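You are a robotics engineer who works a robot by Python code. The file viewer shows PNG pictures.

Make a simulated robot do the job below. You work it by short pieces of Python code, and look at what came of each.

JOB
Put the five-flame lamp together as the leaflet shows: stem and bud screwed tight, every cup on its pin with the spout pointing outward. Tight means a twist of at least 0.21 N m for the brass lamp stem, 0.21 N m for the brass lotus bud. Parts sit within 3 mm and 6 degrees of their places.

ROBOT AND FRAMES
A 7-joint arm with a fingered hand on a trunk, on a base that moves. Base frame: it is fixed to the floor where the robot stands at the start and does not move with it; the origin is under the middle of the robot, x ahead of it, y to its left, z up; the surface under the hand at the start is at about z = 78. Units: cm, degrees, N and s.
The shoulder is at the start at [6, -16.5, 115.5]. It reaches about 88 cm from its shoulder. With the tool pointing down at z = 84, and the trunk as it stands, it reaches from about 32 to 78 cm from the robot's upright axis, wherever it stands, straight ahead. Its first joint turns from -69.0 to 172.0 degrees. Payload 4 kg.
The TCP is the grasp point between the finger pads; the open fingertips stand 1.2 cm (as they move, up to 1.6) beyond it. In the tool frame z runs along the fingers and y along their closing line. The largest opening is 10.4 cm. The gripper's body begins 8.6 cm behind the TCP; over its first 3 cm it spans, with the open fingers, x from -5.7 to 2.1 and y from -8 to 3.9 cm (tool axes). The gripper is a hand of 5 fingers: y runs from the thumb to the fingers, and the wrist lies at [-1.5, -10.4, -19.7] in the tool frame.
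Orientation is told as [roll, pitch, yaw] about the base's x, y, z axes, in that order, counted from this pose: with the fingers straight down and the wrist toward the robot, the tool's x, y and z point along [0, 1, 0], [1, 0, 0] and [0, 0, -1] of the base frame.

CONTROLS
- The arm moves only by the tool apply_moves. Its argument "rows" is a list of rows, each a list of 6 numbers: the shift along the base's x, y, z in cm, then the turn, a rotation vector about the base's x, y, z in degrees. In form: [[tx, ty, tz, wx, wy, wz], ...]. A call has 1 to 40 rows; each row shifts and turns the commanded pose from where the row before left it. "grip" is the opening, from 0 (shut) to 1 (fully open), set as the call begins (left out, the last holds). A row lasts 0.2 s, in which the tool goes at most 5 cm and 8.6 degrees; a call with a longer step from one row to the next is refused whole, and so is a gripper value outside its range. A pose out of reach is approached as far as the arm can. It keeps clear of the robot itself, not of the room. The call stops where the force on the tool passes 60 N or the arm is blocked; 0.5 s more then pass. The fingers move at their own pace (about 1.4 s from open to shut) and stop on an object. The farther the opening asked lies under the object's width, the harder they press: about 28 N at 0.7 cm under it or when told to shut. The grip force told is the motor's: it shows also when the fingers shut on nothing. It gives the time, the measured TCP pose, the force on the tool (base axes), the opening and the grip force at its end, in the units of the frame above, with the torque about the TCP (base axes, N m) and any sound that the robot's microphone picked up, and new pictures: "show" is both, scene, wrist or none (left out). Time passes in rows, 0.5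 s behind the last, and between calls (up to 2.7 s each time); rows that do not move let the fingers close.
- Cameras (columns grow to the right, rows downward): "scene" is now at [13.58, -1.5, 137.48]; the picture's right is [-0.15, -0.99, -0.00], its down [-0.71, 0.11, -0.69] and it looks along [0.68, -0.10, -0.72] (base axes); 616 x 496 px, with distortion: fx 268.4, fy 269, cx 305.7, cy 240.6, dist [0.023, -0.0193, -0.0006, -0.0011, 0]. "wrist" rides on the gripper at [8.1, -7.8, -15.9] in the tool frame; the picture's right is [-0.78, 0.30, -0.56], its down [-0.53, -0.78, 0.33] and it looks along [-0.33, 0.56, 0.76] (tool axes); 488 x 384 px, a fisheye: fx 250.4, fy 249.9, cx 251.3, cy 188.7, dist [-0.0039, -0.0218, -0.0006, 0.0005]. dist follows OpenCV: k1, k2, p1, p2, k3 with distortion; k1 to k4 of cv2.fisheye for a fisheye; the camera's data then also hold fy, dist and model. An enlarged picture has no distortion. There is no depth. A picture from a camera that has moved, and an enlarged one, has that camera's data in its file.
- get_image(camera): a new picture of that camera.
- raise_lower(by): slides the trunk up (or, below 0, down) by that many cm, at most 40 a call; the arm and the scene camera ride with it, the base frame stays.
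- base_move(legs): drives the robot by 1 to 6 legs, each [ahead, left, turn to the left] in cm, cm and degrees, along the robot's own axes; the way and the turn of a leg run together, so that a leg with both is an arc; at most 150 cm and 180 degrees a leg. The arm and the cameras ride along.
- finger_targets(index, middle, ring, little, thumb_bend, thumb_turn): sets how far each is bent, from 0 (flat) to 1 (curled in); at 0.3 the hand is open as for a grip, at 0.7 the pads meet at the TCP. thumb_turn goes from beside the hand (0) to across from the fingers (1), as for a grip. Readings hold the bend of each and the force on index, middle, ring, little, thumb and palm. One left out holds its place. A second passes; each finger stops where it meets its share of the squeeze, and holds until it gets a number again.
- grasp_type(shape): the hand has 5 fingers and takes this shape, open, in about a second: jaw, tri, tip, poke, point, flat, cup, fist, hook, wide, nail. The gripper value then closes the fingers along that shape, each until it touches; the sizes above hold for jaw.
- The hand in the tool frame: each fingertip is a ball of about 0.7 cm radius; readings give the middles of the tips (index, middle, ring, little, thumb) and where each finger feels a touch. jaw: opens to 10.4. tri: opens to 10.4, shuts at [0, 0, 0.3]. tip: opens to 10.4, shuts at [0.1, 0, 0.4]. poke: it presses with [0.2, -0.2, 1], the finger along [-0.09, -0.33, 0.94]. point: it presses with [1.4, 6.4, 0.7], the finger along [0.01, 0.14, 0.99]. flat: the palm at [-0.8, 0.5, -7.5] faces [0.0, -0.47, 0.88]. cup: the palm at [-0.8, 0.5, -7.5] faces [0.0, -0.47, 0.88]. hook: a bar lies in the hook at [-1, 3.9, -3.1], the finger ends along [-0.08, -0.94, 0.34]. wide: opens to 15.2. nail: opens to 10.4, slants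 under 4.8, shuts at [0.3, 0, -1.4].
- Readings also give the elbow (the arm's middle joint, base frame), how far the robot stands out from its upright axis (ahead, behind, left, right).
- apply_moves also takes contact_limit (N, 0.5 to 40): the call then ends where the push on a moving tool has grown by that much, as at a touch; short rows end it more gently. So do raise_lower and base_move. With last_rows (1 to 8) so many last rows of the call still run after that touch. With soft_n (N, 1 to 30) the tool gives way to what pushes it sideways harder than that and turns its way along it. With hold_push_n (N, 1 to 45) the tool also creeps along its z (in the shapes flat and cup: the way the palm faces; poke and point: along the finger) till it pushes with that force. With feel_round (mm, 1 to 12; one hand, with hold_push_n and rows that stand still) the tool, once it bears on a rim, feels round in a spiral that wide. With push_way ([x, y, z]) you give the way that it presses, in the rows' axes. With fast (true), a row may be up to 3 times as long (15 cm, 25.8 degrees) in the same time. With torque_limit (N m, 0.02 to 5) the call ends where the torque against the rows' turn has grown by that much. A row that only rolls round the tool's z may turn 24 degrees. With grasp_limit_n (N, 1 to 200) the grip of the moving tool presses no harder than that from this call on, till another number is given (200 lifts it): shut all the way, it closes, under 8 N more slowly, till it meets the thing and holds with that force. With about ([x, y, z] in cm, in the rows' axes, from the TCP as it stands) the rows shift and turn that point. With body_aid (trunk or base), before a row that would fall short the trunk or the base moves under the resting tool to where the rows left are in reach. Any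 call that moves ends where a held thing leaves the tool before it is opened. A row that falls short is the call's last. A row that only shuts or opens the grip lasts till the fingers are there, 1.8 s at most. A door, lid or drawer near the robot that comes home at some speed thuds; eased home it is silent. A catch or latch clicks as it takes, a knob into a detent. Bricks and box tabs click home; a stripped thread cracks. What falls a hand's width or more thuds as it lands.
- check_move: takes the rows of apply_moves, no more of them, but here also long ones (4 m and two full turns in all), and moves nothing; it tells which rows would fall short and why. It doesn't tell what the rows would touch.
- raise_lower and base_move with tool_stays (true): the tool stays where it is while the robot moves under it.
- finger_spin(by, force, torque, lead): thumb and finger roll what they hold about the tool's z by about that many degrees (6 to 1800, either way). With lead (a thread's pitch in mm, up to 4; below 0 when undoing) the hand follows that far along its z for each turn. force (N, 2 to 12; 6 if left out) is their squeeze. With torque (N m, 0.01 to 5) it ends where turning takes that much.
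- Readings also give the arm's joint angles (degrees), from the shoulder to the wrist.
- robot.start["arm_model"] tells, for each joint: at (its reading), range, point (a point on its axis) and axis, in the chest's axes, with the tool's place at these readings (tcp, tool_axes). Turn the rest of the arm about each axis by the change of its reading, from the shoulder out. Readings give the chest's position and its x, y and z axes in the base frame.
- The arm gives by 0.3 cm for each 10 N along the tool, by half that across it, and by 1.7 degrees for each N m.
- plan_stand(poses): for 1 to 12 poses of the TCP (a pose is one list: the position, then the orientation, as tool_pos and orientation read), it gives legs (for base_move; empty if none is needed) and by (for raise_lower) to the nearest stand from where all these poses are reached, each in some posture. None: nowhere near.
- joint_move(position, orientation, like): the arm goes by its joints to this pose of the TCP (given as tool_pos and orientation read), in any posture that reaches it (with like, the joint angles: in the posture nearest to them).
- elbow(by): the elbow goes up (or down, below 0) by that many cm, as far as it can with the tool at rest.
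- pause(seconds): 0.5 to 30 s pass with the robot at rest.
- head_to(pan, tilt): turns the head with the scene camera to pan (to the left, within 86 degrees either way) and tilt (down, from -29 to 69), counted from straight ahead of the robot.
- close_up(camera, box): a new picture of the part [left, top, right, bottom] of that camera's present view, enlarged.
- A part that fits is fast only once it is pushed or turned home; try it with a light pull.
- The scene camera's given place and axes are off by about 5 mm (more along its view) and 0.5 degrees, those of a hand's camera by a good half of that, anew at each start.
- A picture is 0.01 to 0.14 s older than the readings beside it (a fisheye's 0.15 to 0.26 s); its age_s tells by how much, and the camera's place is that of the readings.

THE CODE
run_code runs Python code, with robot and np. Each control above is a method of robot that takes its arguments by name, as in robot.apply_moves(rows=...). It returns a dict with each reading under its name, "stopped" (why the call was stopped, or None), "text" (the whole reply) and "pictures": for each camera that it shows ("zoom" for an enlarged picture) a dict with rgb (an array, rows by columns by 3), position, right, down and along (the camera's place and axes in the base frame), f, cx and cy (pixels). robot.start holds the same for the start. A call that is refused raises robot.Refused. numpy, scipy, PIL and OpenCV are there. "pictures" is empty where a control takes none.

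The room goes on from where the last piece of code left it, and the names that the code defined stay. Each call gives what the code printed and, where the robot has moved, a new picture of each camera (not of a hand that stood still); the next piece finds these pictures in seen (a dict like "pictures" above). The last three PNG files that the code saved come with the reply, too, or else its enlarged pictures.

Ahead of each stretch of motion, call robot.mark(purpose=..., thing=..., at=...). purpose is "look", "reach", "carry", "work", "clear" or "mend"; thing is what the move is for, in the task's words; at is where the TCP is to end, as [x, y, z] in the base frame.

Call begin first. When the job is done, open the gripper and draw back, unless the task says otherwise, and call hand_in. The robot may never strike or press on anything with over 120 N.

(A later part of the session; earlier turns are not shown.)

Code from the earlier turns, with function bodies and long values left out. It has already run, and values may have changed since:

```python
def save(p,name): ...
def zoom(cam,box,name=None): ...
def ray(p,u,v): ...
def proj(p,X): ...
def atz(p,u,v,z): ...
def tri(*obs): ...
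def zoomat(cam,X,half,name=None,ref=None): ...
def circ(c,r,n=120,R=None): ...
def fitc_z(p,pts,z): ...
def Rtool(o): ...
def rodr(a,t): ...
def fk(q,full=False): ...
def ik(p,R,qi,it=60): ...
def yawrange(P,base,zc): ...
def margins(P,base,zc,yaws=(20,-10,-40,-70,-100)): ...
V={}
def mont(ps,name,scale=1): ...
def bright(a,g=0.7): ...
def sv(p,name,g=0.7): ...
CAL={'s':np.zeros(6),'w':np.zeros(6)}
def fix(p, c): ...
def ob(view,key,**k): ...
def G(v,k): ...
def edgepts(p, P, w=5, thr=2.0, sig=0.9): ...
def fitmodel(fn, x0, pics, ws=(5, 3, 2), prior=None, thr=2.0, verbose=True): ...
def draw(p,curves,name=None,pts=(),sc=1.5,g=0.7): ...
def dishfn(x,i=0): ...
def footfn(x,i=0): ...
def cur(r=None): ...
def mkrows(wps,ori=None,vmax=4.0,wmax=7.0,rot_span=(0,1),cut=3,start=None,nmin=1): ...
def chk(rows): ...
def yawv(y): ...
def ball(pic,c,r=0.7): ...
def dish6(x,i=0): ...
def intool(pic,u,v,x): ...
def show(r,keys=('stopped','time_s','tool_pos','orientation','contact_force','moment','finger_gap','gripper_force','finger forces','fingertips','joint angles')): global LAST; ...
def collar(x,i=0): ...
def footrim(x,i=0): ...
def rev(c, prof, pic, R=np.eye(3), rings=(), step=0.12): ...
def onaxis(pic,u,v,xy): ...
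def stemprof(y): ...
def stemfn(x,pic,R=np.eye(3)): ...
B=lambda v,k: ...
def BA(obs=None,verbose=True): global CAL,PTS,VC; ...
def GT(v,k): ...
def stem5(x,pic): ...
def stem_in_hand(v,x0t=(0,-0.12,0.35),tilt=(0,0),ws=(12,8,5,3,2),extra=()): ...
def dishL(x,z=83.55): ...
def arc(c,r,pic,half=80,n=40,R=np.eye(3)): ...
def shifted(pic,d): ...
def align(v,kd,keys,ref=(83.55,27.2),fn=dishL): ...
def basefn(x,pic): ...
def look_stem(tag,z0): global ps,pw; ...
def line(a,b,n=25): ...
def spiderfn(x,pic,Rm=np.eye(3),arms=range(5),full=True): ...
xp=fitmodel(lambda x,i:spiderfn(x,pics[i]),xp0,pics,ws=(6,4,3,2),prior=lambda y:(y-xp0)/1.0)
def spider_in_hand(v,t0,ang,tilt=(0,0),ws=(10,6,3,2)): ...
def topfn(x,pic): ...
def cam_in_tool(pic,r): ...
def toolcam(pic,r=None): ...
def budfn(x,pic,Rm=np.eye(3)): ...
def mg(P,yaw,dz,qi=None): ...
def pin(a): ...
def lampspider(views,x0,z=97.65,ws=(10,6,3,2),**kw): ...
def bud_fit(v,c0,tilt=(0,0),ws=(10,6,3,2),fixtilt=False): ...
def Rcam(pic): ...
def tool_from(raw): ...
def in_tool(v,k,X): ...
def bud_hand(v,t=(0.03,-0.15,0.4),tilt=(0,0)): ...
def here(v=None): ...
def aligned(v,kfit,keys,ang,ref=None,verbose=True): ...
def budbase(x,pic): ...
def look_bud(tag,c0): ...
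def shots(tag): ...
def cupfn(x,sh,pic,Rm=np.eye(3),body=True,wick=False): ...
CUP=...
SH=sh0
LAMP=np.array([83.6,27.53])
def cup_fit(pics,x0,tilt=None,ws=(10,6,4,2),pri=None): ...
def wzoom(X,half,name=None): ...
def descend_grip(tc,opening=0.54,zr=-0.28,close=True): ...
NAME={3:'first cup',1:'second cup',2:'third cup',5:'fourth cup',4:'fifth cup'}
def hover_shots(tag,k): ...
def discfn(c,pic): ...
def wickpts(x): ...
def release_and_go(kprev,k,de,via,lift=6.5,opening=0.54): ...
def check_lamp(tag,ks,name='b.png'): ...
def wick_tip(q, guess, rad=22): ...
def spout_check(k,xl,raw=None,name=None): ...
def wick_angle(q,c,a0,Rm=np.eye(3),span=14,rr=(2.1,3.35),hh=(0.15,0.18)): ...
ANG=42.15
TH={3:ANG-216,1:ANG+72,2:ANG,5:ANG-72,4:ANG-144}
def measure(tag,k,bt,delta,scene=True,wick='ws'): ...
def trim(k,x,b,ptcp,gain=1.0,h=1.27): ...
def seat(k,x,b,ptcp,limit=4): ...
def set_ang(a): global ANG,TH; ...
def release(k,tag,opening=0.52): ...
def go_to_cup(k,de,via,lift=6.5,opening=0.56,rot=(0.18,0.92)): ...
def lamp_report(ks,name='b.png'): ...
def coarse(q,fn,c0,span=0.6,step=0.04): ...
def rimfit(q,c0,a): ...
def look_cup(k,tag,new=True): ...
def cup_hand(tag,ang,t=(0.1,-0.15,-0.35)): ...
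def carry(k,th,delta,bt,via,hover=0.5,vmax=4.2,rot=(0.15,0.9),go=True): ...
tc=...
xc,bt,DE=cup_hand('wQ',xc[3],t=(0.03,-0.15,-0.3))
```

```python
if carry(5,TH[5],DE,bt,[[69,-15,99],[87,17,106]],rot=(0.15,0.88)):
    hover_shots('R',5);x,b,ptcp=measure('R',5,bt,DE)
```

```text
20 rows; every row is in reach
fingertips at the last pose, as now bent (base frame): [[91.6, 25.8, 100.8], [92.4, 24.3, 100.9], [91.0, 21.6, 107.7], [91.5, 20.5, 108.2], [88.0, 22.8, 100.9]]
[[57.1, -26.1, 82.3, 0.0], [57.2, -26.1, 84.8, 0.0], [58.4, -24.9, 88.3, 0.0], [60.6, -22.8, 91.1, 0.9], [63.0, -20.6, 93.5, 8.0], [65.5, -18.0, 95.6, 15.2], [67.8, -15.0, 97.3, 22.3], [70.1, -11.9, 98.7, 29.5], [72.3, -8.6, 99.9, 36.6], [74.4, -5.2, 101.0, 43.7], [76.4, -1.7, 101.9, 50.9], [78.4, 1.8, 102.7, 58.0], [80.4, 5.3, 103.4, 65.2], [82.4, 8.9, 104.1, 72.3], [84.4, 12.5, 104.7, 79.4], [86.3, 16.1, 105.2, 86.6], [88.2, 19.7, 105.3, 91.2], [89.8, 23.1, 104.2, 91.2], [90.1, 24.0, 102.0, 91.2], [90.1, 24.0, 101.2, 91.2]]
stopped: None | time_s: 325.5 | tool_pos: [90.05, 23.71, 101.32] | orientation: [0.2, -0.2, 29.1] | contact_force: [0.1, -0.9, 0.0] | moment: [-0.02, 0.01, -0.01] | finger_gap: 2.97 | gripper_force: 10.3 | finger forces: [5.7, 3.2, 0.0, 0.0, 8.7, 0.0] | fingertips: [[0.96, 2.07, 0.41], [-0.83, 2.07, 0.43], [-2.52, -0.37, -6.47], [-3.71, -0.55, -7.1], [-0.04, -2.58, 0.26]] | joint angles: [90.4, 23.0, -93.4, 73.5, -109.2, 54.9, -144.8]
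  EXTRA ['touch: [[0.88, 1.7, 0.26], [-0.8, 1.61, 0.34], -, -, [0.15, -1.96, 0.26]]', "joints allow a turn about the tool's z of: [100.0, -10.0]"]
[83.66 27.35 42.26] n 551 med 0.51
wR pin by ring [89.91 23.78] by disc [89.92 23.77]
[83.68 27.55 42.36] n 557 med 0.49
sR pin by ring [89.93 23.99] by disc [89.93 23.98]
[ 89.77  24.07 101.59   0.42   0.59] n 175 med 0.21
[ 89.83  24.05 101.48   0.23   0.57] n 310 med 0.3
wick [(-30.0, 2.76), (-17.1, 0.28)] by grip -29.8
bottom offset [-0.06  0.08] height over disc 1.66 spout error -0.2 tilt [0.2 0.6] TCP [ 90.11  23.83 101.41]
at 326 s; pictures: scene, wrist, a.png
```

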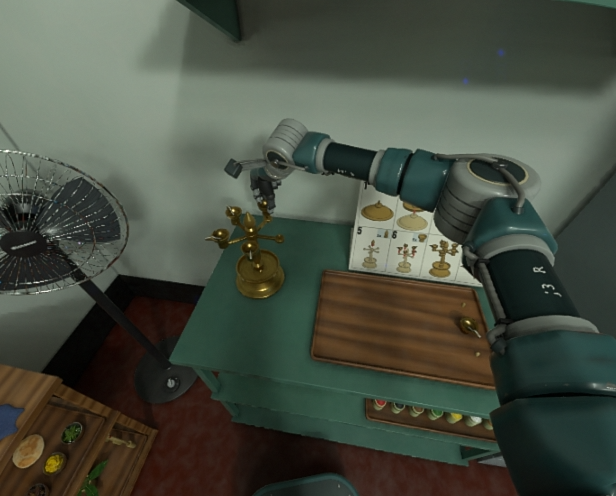

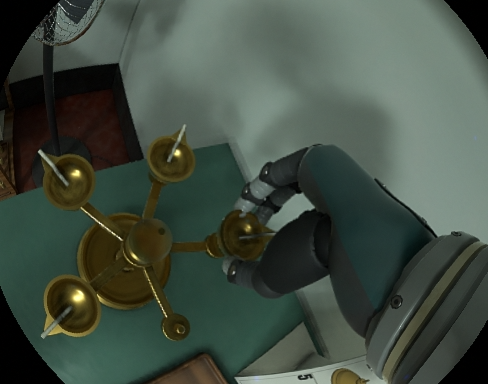

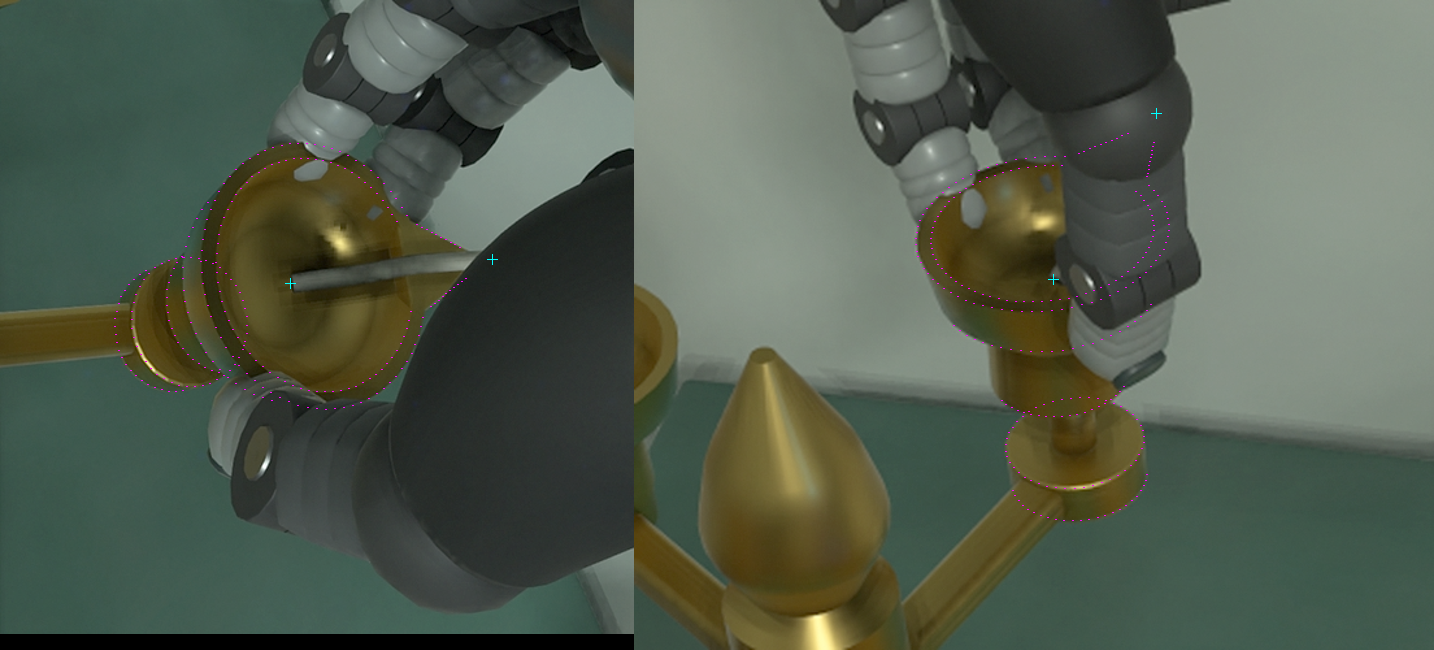

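```python
r=seat(5,x,b,ptcp)
hover_shots('S',5);x,b,ptcp=measure('S',5,bt,DE)
```

```text
stopped: stopped in row 12: the force on the tool changed by as much as was asked; the commanded pose now lies on the row's line, as far along as the tool got | time_s: 328.5 | tool_pos: [90.25, 23.9, 99.64] | orientation: [0.2, 0.0, 29.4] | contact_force: [-2.2, -2.0, 0.0] | moment: [-0.03, 0.02, 0.0] | finger_gap: 2.93 | gripper_force: 9.9 | finger forces: [5.4, 3.0, 0.1, 0.1, 10.3, 0.1] | fingertips: [[0.96, 2.07, 0.41], [-0.93, 1.97, 0.41], [-2.52, -0.37, -6.47], [-3.71, -0.55, -7.1], [-0.04, -2.58, 0.26]] | joint angles: [88.9, 22.4, -93.9, 72.3, -110.0, 53.4, -144.9]
  EXTRA ['touch: [[0.88, 1.66, 0.34], [-0.78, 1.61, 0.26], -, -, [0.12, -2.04, 0.21]]', "joints allow a turn about the tool's z of: [100.0, -10.0]", "stopped in row 12: the force on the tool changed by as much as was asked; the commanded pose now lies on the row's line, as far along as the tool got"]
[83.57 27.43 42.59] n 544 med 0.5
wS pin by ring [89.84 23.9 ] by disc [89.83 23.91]
[83.67 27.55 42.82] n 547 med 0.5
sS pin by ring [89.96 24.04] by disc [89.97 24.04]
[89.87 24.05 99.95 -0.26  0.79] n 176 med 0.25
[89.93 24.03 99.82 -0.72  0.53] n 310 med 0.26
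wick [(-30.0, 2.9), (-21.2, 0.47)] by grip -29.9
bottom offset [0.04 0.02] height over disc 0.0 spout error -0.6 tilt [-0.7  0.5] TCP [90.19 23.97 99.71]
at 328 s; pictures: scene, wrist, a.png
```

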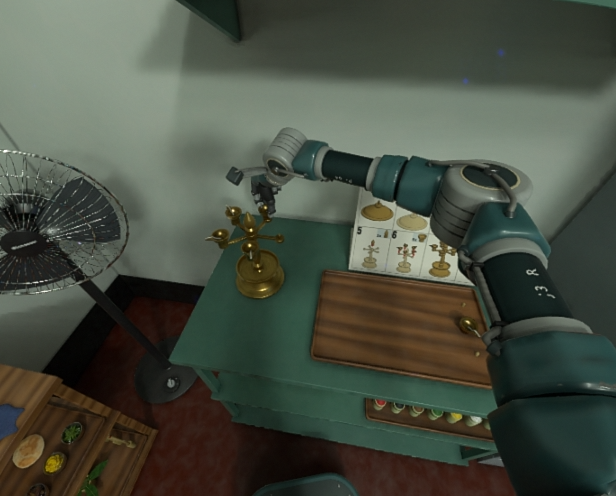

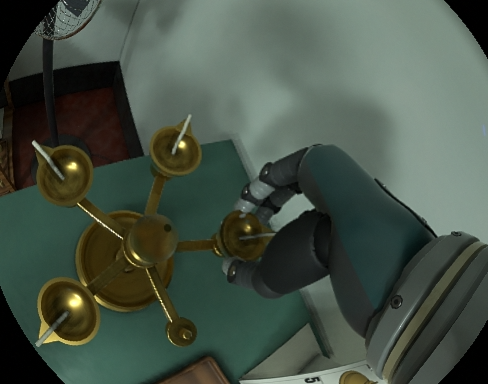

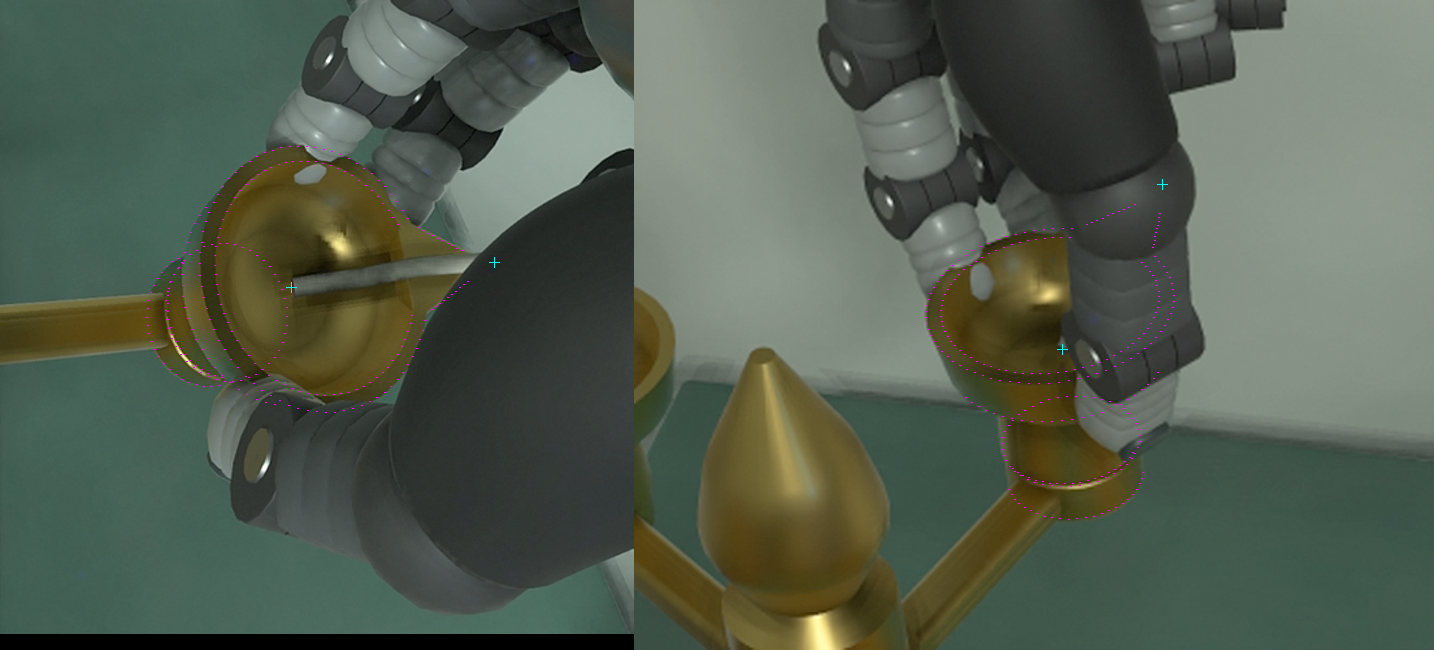

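```python
x,b,ptcp=release(5,'T',opening=0.54)
```

```text
stopped: None | finger_gap: 5.69 | contact_force: [-0.4, 0.3, -0.4] | finger forces: [0.1, 0.1, 0.1, 0.0, 0.1, 0.1]
  EXTRA ['mean force: [-0.68, -0.26, 0.25]', "joints allow a turn about the tool's z of: [100.0, -10.0]"]
[83.58 27.44 42.5 ] n 539 med 0.49
wT pin by ring [89.85 23.89] by disc [89.86 23.89]
[83.68 27.54 42.67] n 538 med 0.49
sT pin by ring [89.95 24.02] by disc [89.96 24.01]
[8.983e+01 2.403e+01 9.993e+01 1.100e-01 7.000e-02] n 181 med 0.01
[ 8.988e+01  2.401e+01  9.984e+01 -2.600e-01 -5.000e-02] n 317 med 0.25
wick [(-30.6, 3.05), (-22.5, 0.48)] by grip -29.9
bottom offset [0.02 0.02] height over disc 0.02 spout error -0.5 tilt [-0.3 -0.1] TCP [90.24 23.99 99.71]
at 330 s; pictures: scene, wrist, a.png
```

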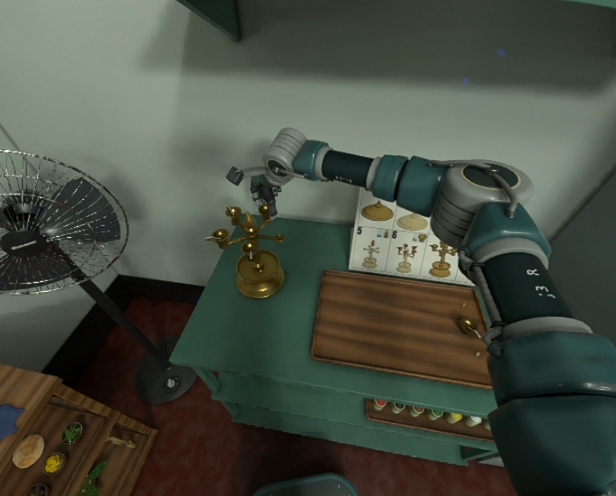

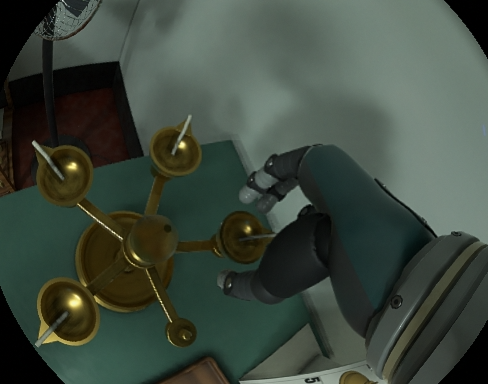

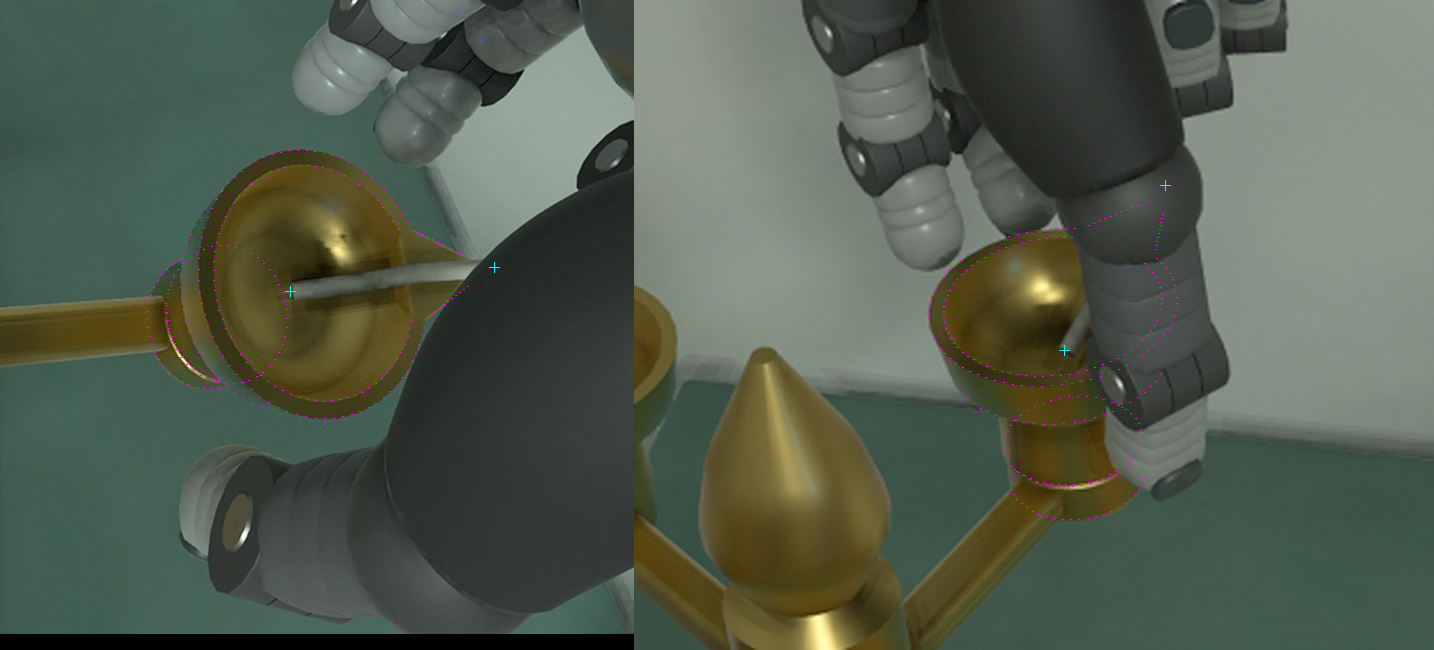

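```python
set_ang(42.62)
if go_to_cup(4,76,[[84,10,106],[69,-20,96]],lift=7,rot=(0.17,0.9)):
    xc,tc=look_cup(4,'wU');xl=lamp_report([3,1,2,5])
```

```text
23 rows; every row is in reach
fingertips at the last pose, as now bent (base frame): [[66.6, -30.2, 80.8], [64.8, -30.3, 80.8], [63.1, -26.1, 86.8], [62.0, -26.1, 87.4], [65.6, -23.1, 80.9]]
[[90.2, 24.0, 100.4, -0.0], [90.2, 24.0, 102.5, -0.0], [89.7, 22.8, 105.4, -0.0], [88.3, 19.7, 106.3, -0.0], [86.9, 16.5, 106.3, -3.6], [85.4, 13.3, 105.9, -11.9], [84.0, 10.2, 105.3, -20.2], [82.5, 7.1, 104.6, -28.5], [81.0, 4.0, 103.8, -36.7], [79.5, 0.9, 102.9, -45.0], [77.9, -2.1, 101.9, -53.3], [76.4, -5.1, 101.0, -61.6], [74.9, -8.1, 99.9, -69.9], [73.4, -11.1, 98.8, -78.2], [72.0, -14.1, 97.6, -86.5], [70.5, -17.0, 96.3, -94.7], [69.1, -19.9, 94.9, -103.0], [67.7, -22.5, 93.0, -111.3], [66.7, -24.7, 90.4, -117.9], [65.9, -26.2, 87.6, -117.9], [65.7, -26.6, 85.5, -117.9], [65.6, -26.7, 84.8, -117.9]]
stopped: None | tool_pos: [65.55, -26.65, 84.47] | orientation: [-0.1, 0.2, -88.7] | joint angles: [71.3, 78.7, -102.8, 107.9, -132.2, 87.4, -43.3]
  EXTRA ["joints allow a turn about the tool's z of: [240.0, -90.0]"]
[ 65.7  -26.66] n 140 med 0.27
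cup [  65.7   -26.66   81.7  -164.9 ] 6.43 rim centre in tool [ 0.22 -0.08  2.95]
[83.68 27.56 42.74] n 440 med 0.48
first cup rim offset [-0.06 -0.05] spout error 3.7 score 6.46
second cup rim offset [-0.07  0.03] spout error -0.1 score 5.36
third cup rim offset [-0.01 -0.05] spout error -2.1 score 4.47
fourth cup rim offset [0.01 0.02] spout error -1.6 score 4.44
at 335 s; pictures: scene, wrist, a.png, b.png
```

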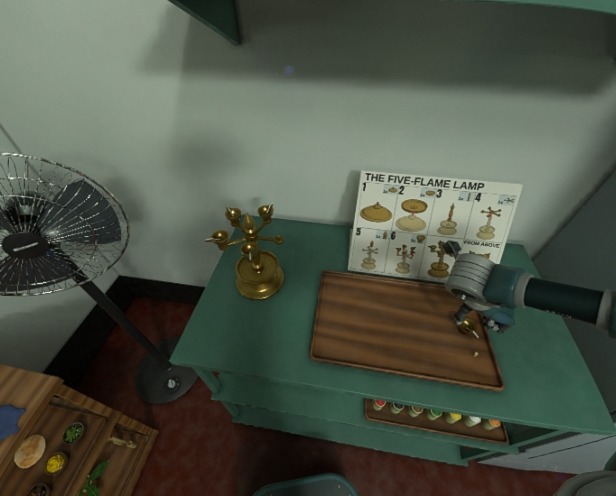

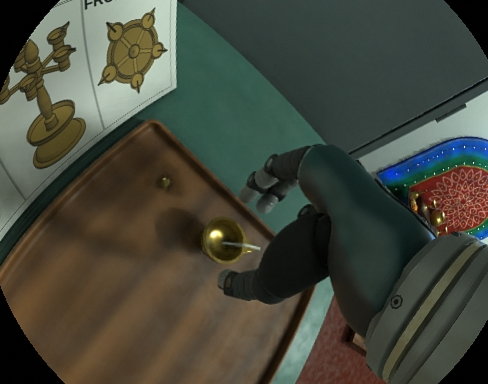

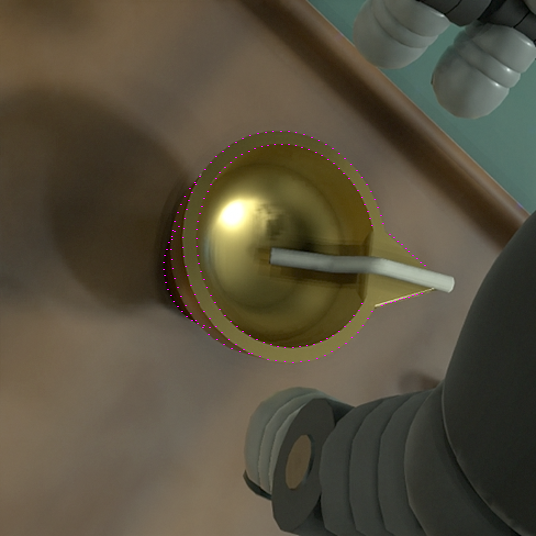

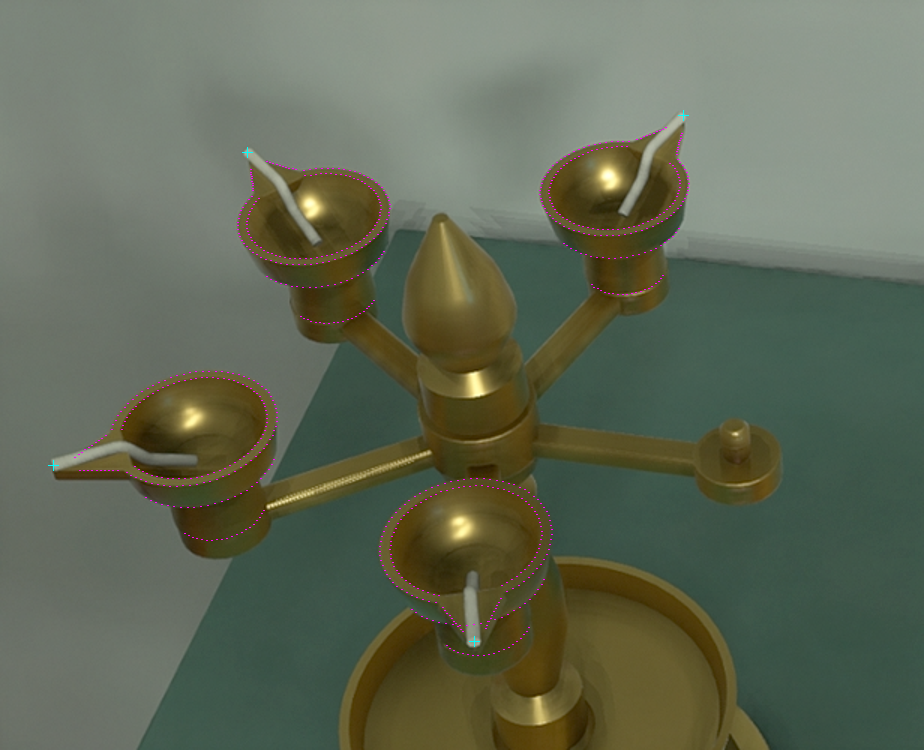

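```python
CUP[4]=xc;set_ang(42.68)
descend_grip(tc+[-0.03,0.1,0],opening=0.54,zr=-0.25)
xc,bt,DE=cup_hand('wV',xc[3],t=(0.05,-0.18,-0.27))
```

```text
stopped: None | tool_pos: [65.69, -26.82, 81.51] | contact_force: [-0.3, -0.5, 0.0] | finger_gap: 5.7 | finger forces: [0.0, 0.1, 0.0, 0.0, 0.1, 0.1]
  EXTRA ["joints allow a turn about the tool's z of: [240.0, -90.0]"]
stopped: None | time_s: 338.8 | tool_pos: [65.7, -26.82, 81.5] | orientation: [-0.1, 0.2, -88.7] | contact_force: [0.2, 0.1, 0.6] | moment: [0.01, 0.02, -0.03] | finger_gap: 2.87 | gripper_force: 10.9 | finger forces: [6.4, 4.9, 0.0, 0.1, 10.6, 0.0] | fingertips: [[0.9, 1.89, 0.41], [-0.91, 2.04, 0.33], [-2.43, -0.71, -6.28], [-3.59, -0.68, -6.79], [-0.03, -2.56, 0.29]] | joint angles: [68.2, 76.1, -104.0, 104.5, -133.7, 83.9, -41.1]
  EXTRA ['mean force: [0.16, 0.18, 0.01]', 'touch: [[0.73, 1.6, 0.28], [-0.81, 1.46, 0.35], -, -, [-0.06, -2.1, 0.24]]', "joints allow a turn about the tool's z of: [240.0, -90.0]"]
[ 65.5  -26.54  81.83  -0.33  -0.14] n 170 med 0.23
rim in tool [ 0.   -0.35 -0.16] bottom in tool [ 0.02 -0.32  2.84] wick -161.0 0.12 delta 76.2
at 339 s; pictures: scene, wrist, a.png
```

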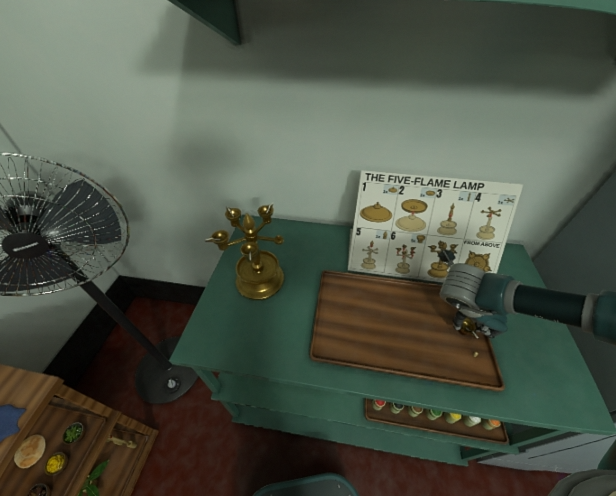

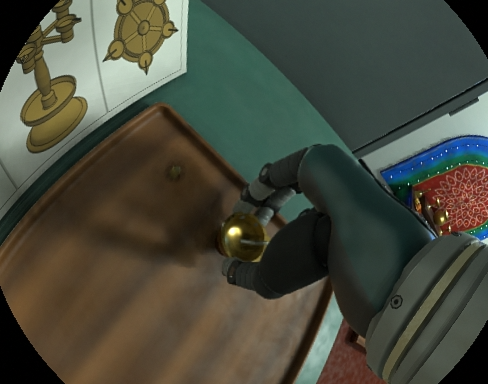

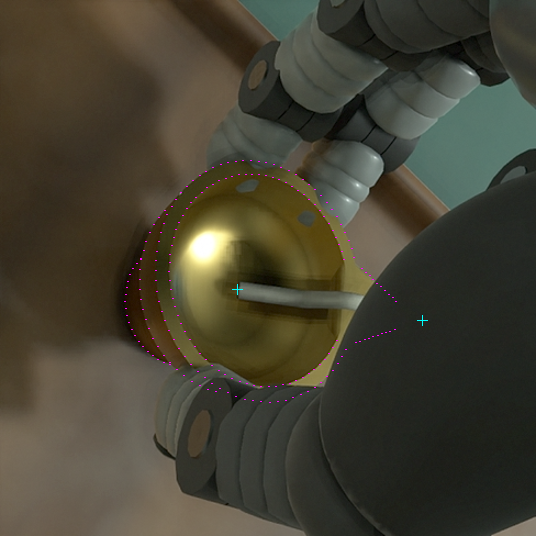

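```python
if carry(4,TH[4],DE,bt,[[73,-6,101]],rot=(0.15,0.85)):
    hover_shots('W',4);x,b,ptcp=measure('W',4,bt,DE)
```

```text
17 rows; every row is in reach
fingertips at the last pose, as now bent (base frame): [[84.8, 20.5, 100.7], [84.2, 18.8, 100.8], [81.0, 18.5, 107.4], [80.6, 17.5, 107.9], [80.4, 21.6, 100.8]]
[[65.5, -26.9, 82.5, 0.0], [65.6, -26.8, 85.0, 0.0], [66.2, -24.9, 88.4, 0.0], [67.3, -21.9, 91.0, 3.6], [68.5, -18.6, 93.2, 9.9], [69.7, -15.2, 95.4, 16.1], [71.0, -11.6, 97.2, 22.4], [72.3, -8.0, 98.8, 28.7], [73.6, -4.3, 100.2, 34.9], [75.0, -0.5, 101.3, 41.2], [76.4, 3.3, 102.1, 47.4], [77.8, 7.2, 102.7, 53.7], [79.2, 11.1, 103.2, 60.0], [80.6, 15.0, 103.5, 63.6], [81.9, 18.8, 103.5, 63.6], [82.5, 20.3, 102.0, 63.6], [82.5, 20.3, 101.2, 63.6]]
stopped: None | time_s: 342.6 | tool_pos: [82.84, 20.56, 100.89] | orientation: [0.2, 0.0, -25.1] | contact_force: [-0.4, -0.1, -0.9] | moment: [0.02, -0.01, 0.01] | finger_gap: 2.86 | gripper_force: 10.0 | finger forces: [6.2, 4.6, 0.0, 0.0, 10.2, 0.1] | fingertips: [[0.9, 1.89, 0.41], [-0.91, 2.04, 0.33], [-2.46, -0.47, -6.56], [-3.71, -0.68, -7.1], [-0.03, -2.56, 0.29]] | joint angles: [89.1, 20.4, -91.5, 89.3, -127.4, 95.1, -80.1]
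  EXTRA ['touch: [[0.79, 1.63, 0.31], [-0.87, 1.43, 0.26], -, -, [-0.1, -2.09, 0.28]]', "joints allow a turn about the tool's z of: [90.0, -70.0]"]
[83.61 27.46 42.64] n 502 med 0.52
wW pin by ring [82.19 20.4 ] by disc [82.19 20.37]
[83.66 27.54 42.67] n 563 med 0.45
sW pin by ring [82.24 20.48] by disc [82.25 20.47]
[ 8.2640e+01  2.0610e+01  1.0121e+02  3.0000e-02 -1.0600e+00] n 170 med 0.23
[ 8.2650e+01  2.0580e+01  1.0114e+02 -4.0000e-02 -1.0000e+00] n 280 med 0.28
wick [(-97.6, 0.17), (-103.6, 5.41)] by grip -101.3
bottom offset [0.52 0.11] height over disc 1.32 spout error -2.3 tilt [-0. -1.] TCP [ 82.97  20.34 101.01]
at 343 s; pictures: scene, wrist, a.png
```

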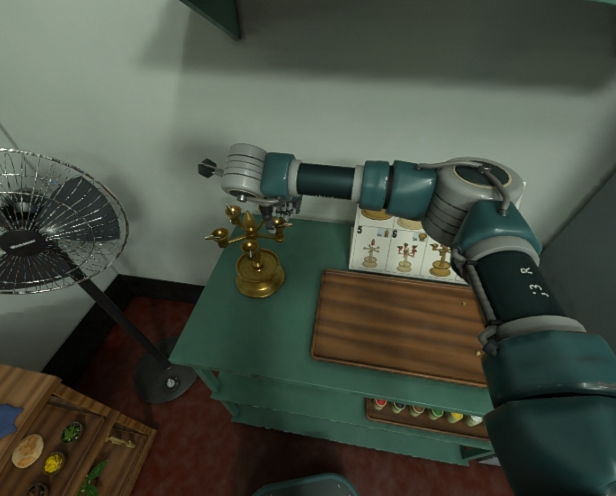

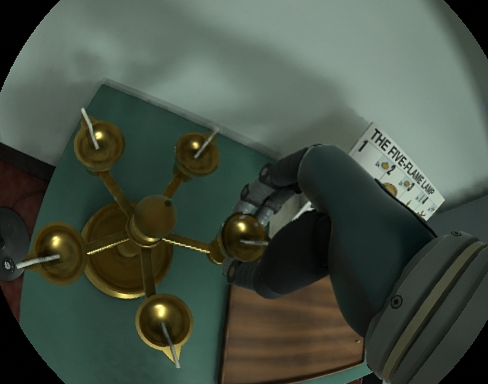

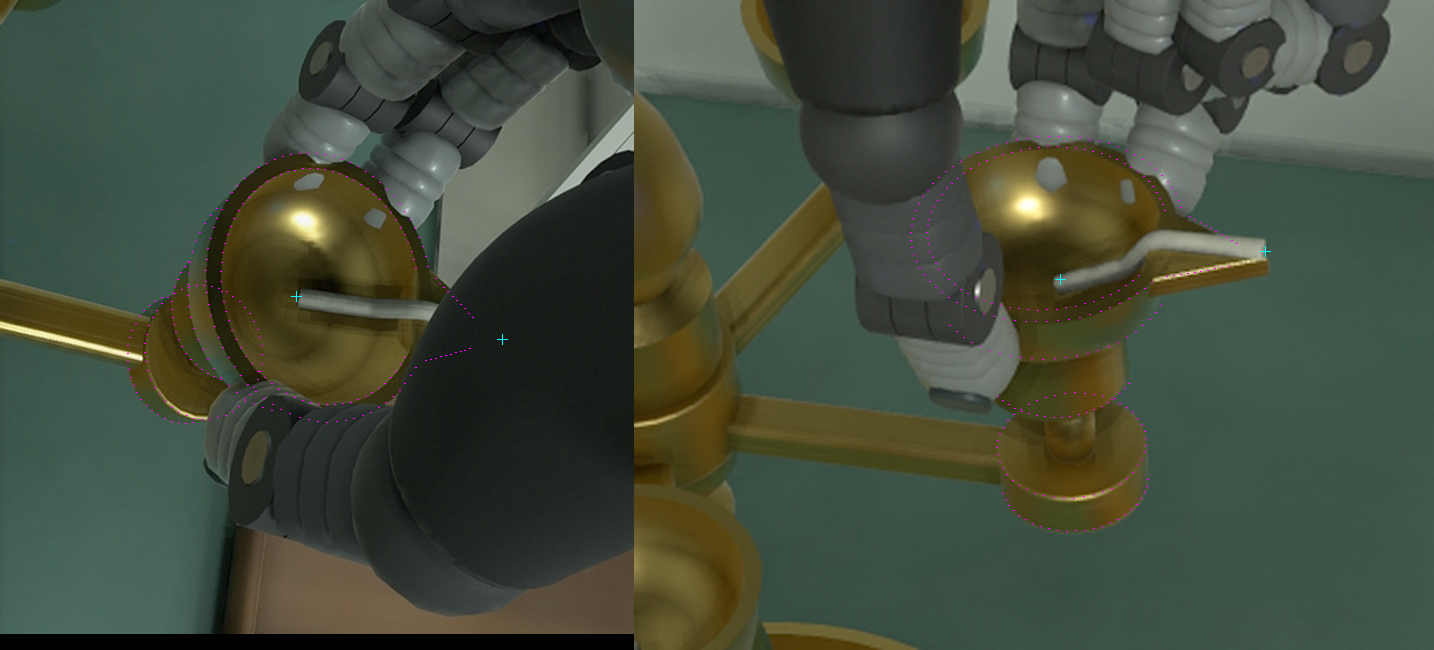

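```python
trim(4,x,b,ptcp,gain=0.9,h=1.32)
hover_shots('X',4);x,b,ptcp=measure('X',4,bt,DE-2)
```

```text
stopped: None | tool_pos: [82.52, 20.39, 101.1] | contact_force: [-0.4, 0.1, -1.1]
  EXTRA ['touch: [[0.76, 1.6, 0.35], [-0.82, 1.47, 0.24], -, -, [-0.08, -2.09, 0.18]]', "joints allow a turn about the tool's z of: [90.0, -70.0]"]
[83.53 27.41 42.46] n 470 med 0.55
wX pin by ring [82.09 20.35] by disc [82.05 20.24]
[83.66 27.54 42.66] n 574 med 0.5
sX pin by ring [82.25 20.48] by disc [82.26 20.47]
[ 82.23  20.68 101.41   0.21  -0.34] n 172 med 0.23
[ 82.23  20.67 101.4    0.14  -0.13] n 249 med 0.25
wick [(-83.4, 0.27), (-103.9, 5.59)] by grip -97.0
bottom offset [0.05 0.21] height over disc 1.58 spout error -2.5 tilt [ 0.1 -0.1] TCP [ 82.43  20.29 101.2 ]
at 343 s; pictures: scene, wrist, a.png
```

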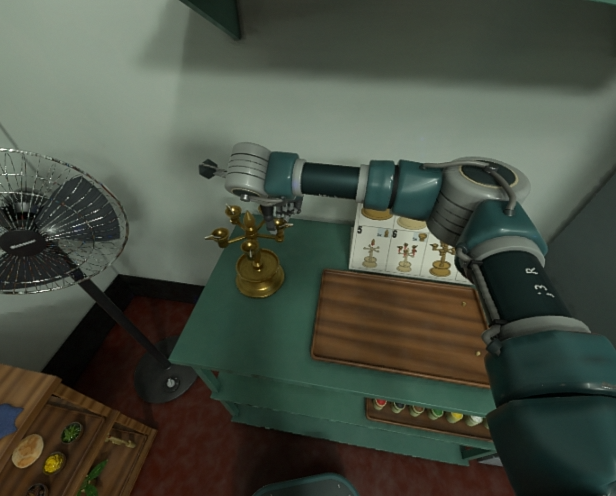

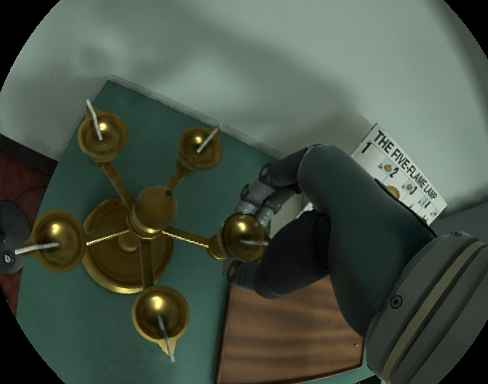

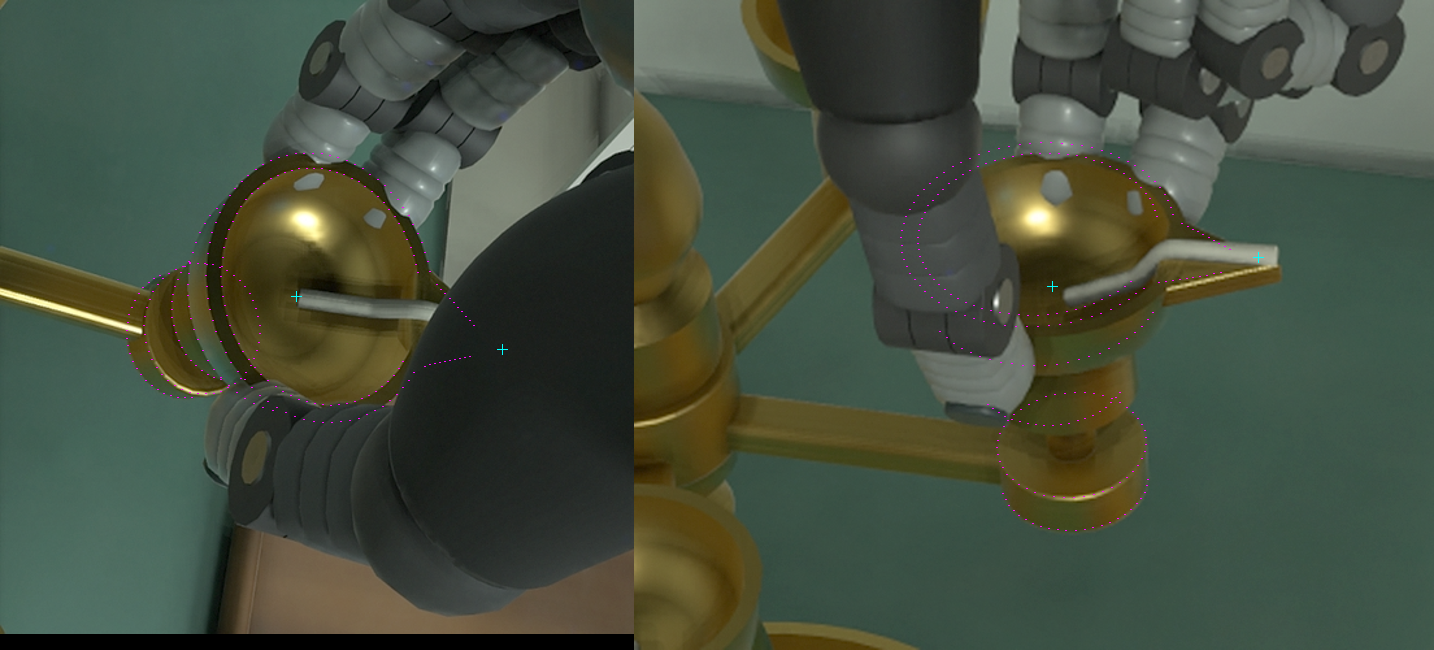

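```python
def measure2(tag,k,zr,a0):
    Pn=pin(TH[k]);qs=[];cs=[];angs=[]
    for v in ['w'+tag,'s'+tag]:
        q=GT(v,'cup');qsp=GT(v,'sp')
        c0=coarse(qsp,lambda c:spiderfn(np.r_[c,ANG,xp[4:]],qsp),[*LAMP,97.62],span=0.36)
        x=lampspider([(v,'sp'),(v,'cup')],[*c0[:2],ANG],z=97.62,ws=(4,2));angs.append(x[2])
        pk=x[:2]+7.2*np.array([np.cos(np.radians(TH[k]+x[2]-ANG)),np.sin(np.radians(TH[k]+x[2]-ANG))])
        pd=coarse(q,lambda c:discfn(c,q),[*pk,0],span=0.2,step=0.02)[:2]
        print(v,'pin by ring',pk.round(2),'by disc',pd.round(2));q=shifted(q,Pn-(pk+pd)/2);qs.append(q)
        if v[0]=='w': dsh=Pn-(pk+pd)/2
        c,_=rimfit(q,[*Pn,zr],a0);cs.append(c)
    X,e=tri(*[(q,*proj(q,c)[0]) for q,c in zip(qs,cs)])
    wa=[wick_angle(q,c,a0) for q,c in zip(qs,cs)];good=[a for a,s in wa if s>4]
    x=np.r_[X,(np.mean(good) if good else a0)-(np.mean(angs)-ANG),0,0];b=X-[0,0,3]
    print('miss',e,'wick',wa,'offset',(X[:2]-Pn).round(2),'height over disc',round(b[2]-96.82,2),'spout error',round((x[3]-TH[k]+180)%360-180,1))
    mont([draw(q,cupfn(x,SH,q)+discfn(Pn,q),pts=wickpts(x),sc=1.3) for q in qs],'a.png')
    return x,b,tool_from(V['w'+tag]['cup'])[0]+np.r_[dsh,0]
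x,b,ptcp=measure2('X',4,101.2,-101.3)
```

```text
[83.48 27.46 42.71] n 470 med 0.59
wX pin by ring [82.07 20.4 ] by disc [82.03 20.22]
[82.29 20.5 ] n 127 med 0.61
[83.68 27.56 42.67] n 574 med 0.5
sX pin by ring [82.26 20.5 ] by disc [82.2  20.44]
[82.26 20.47] n 92 med 0.26
miss [0.0, 0.0] wick [(-97.3, 0.23), (-100.2, 5.6)] offset [ 0.11 -0.  ] height over disc 1.34 spout error 1.1
at 343 s; pictures: a.png
```

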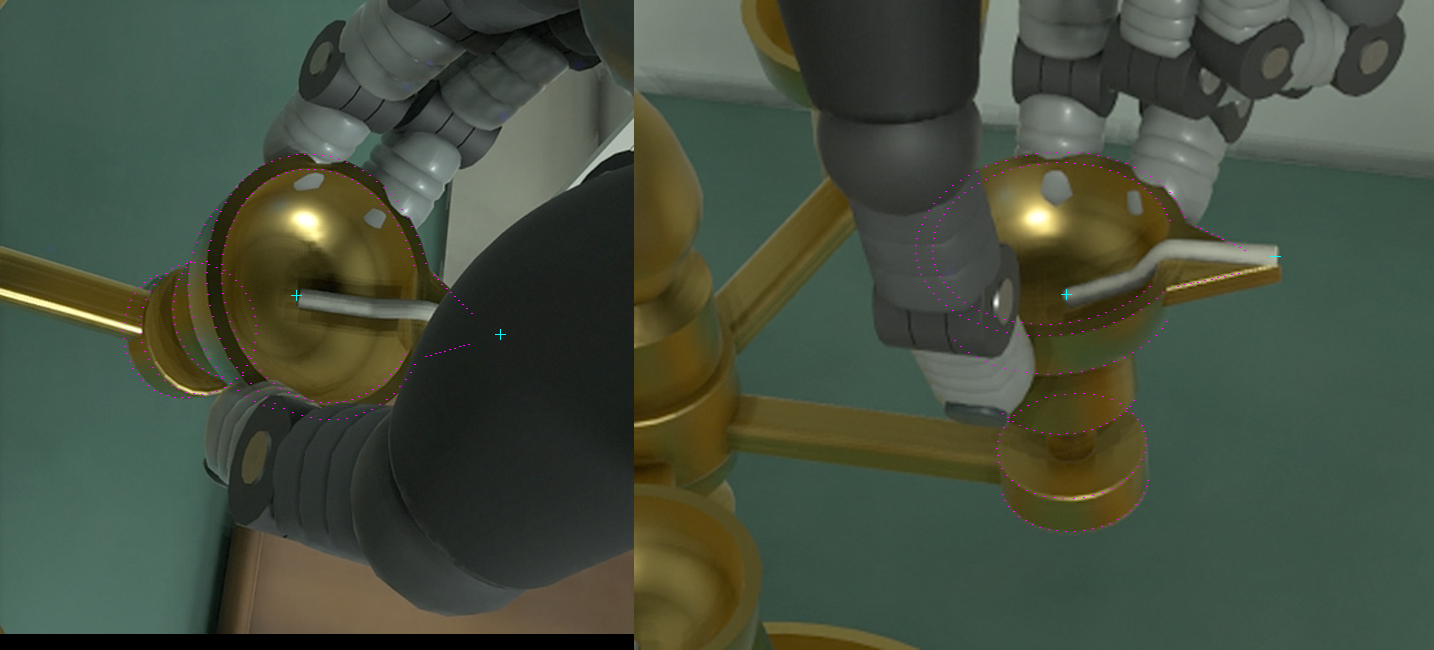

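```python
b=b+[-0.03,0.03,0];x[3]-=0.5
r=seat(4,x,b,ptcp)
hover_shots('Y',4);x,b,ptcp=measure2('Y',4,99.84,-101)
```

```text
stopped: stopped in row 11: the force on the tool changed by as much as was asked; the commanded pose now lies on the row's line, as far along as the tool got | time_s: 346.2 | tool_pos: [82.33, 20.35, 99.53] | orientation: [-0.2, 0.9, -22.9] | contact_force: [2.7, -0.9, 0.3] | moment: [-0.02, -0.04, -0.02] | finger_gap: 2.87 | gripper_force: 10.1 | finger forces: [6.0, 5.5, 0.0, 0.0, 9.3, 0.0] | fingertips: [[0.95, 1.96, 0.58], [-0.94, 2.18, 0.46], [-2.46, -0.47, -6.56], [-3.71, -0.68, -7.1], [0.02, -2.54, 0.34]] | joint angles: [88.1, 21.4, -92.2, 90.9, -127.7, 93.4, -80.8]
  EXTRA ['touch: [[0.75, 1.73, 0.42], [-0.81, 1.7, 0.3], -, -, [-0.13, -1.98, 0.2]]', "joints allow a turn about the tool's z of: [100.0, -70.0]", "stopped in row 11: the force on the tool changed by as much as was asked; the commanded pose now lies on the row's line, as far along as the tool got"]
[83.54 27.63 42.39] n 470 med 0.6
wY pin by ring [82.09 20.58] by disc [82.11 20.54]
[82.1  20.44] n 130 med 0.25
[83.66 27.55 42.48] n 533 med 0.54
sY pin by ring [82.22 20.5 ] by disc [82.18 20.42]
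[82.11 20.46] n 87 med 0.24
miss [0.0, 0.0] wick [(-94.7, 0.07), (-100.5, 5.53)] offset [-0.1  -0.01] height over disc 0.04 spout error 1.1
at 346 s; pictures: scene, wrist, a.png
```

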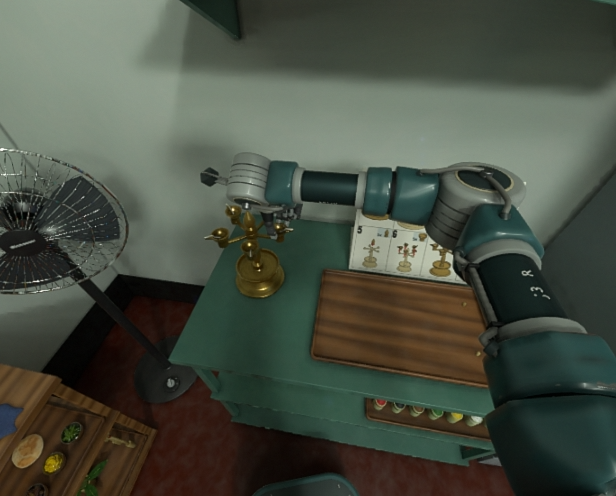

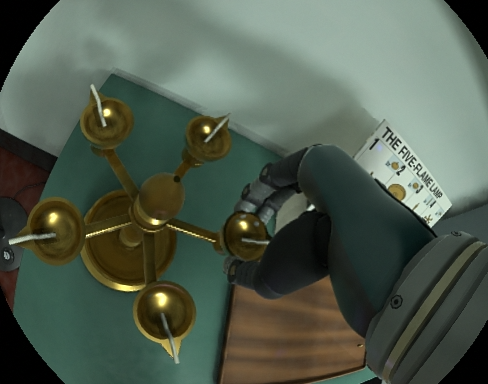

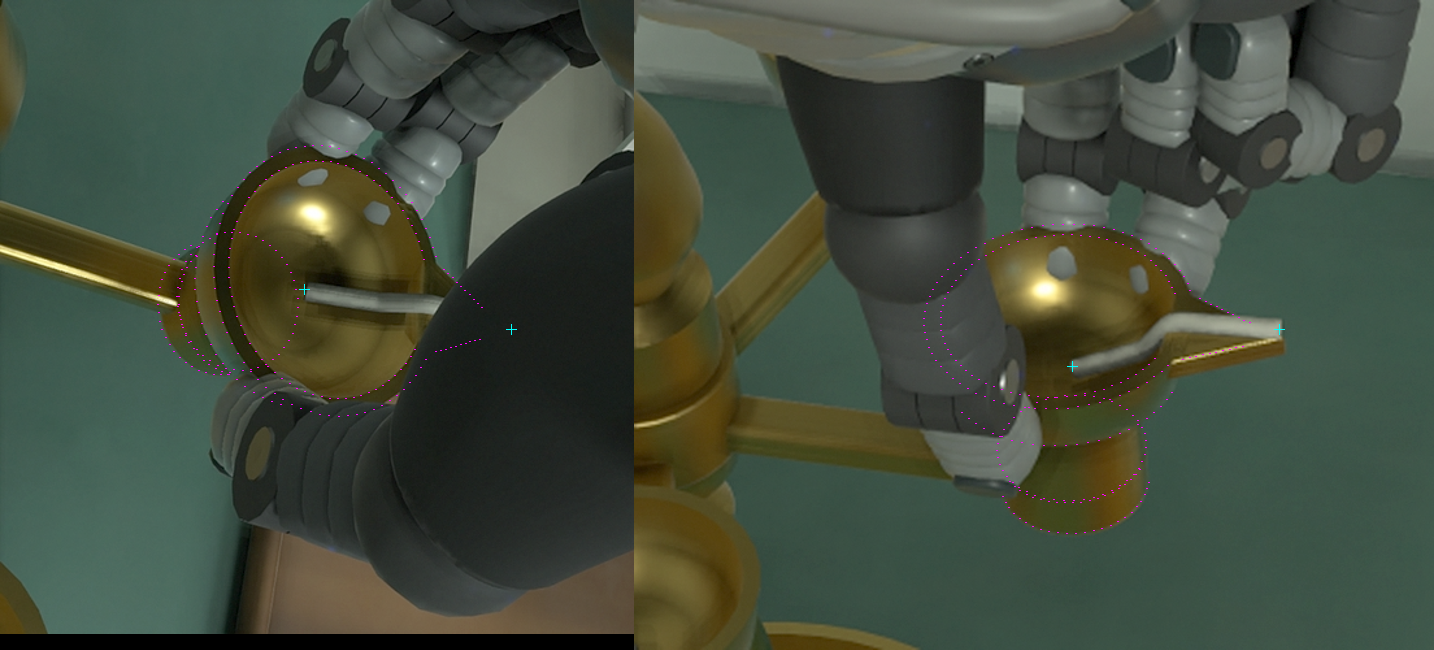

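```python
p,R=here()
robot.mark(purpose='clear',thing=NAME[4],at=(p+[0,0,5]).round(1).tolist())
r=robot.apply_moves(rows=[[0]*6],grip=0.54);show(r,('stopped','finger_gap','contact_force','finger forces'))
set_ang(42.55)
hover_shots('Z1',4);x,b,ptcp=measure2('Z1',4,99.84,-101)
qsp=GT('wZ1','sp');c0=coarse(qsp,lambda c:spiderfn(np.r_[c,ANG,xp[4:]],qsp),[*LAMP,97.62],span=0.36)
ims=[];C={}
for k in (3,1,2,5):
    Pn=pin(TH[k]);q=fix(wzoom(np.r_[Pn,99.8],48),CAL['w'])
    c,(a,s)=rimfit(q,[*Pn,99.84],TH[k]);C[k]=c;print(NAME[k],c.round(2),'spout error',round(a-TH[k],1),s)
    ims.append(draw(q,cupfn([*c,a],SH,q),pts=wickpts([*c,a,0,0]),sc=0.85))
mont(ims,'b.png')
```

```text
stopped: None | finger_gap: 5.66 | contact_force: [0.5, -0.1, 0.0] | finger forces: [0.1, 0.0, 0.1, 0.0, 0.1, 0.0]
  EXTRA ['mean force: [0.66, -0.15, 0.06]', "joints allow a turn about the tool's z of: [100.0, -70.0]"]
[83.56 27.65 42.42] n 475 med 0.52
wZ1 pin by ring [82.11 20.59] by disc [82.15 20.55]
[82.09 20.46] n 140 med 0.26
[83.68 27.56 42.62] n 518 med 0.51
sZ1 pin by ring [82.26 20.5 ] by disc [82.22 20.42]
[82.1  20.47] n 102 med 0.24
miss [0.0, 0.0] wick [(-99.5, 0.69), (-100.2, 5.55)] offset [-0.09 -0.  ] height over disc 0.03 spout error 1.3
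[76.41 26.71] n 140 med 0.25
first cup [76.41 26.71 99.84] spout error 3.3 4.4
[80.53 34.12] n 138 med 0.25
second cup [80.53 34.12 99.84] spout error -0.5 7.04
[88.83 32.35] n 139 med 0.27
third cup [88.83 32.35 99.84] spout error -1.9 5.67
[89.8  24.08] n 139 med 0.33
fourth cup [89.8  24.08 99.84] spout error -0.8 3.76
at 348 s; pictures: scene, wrist, a.png, b.png
```

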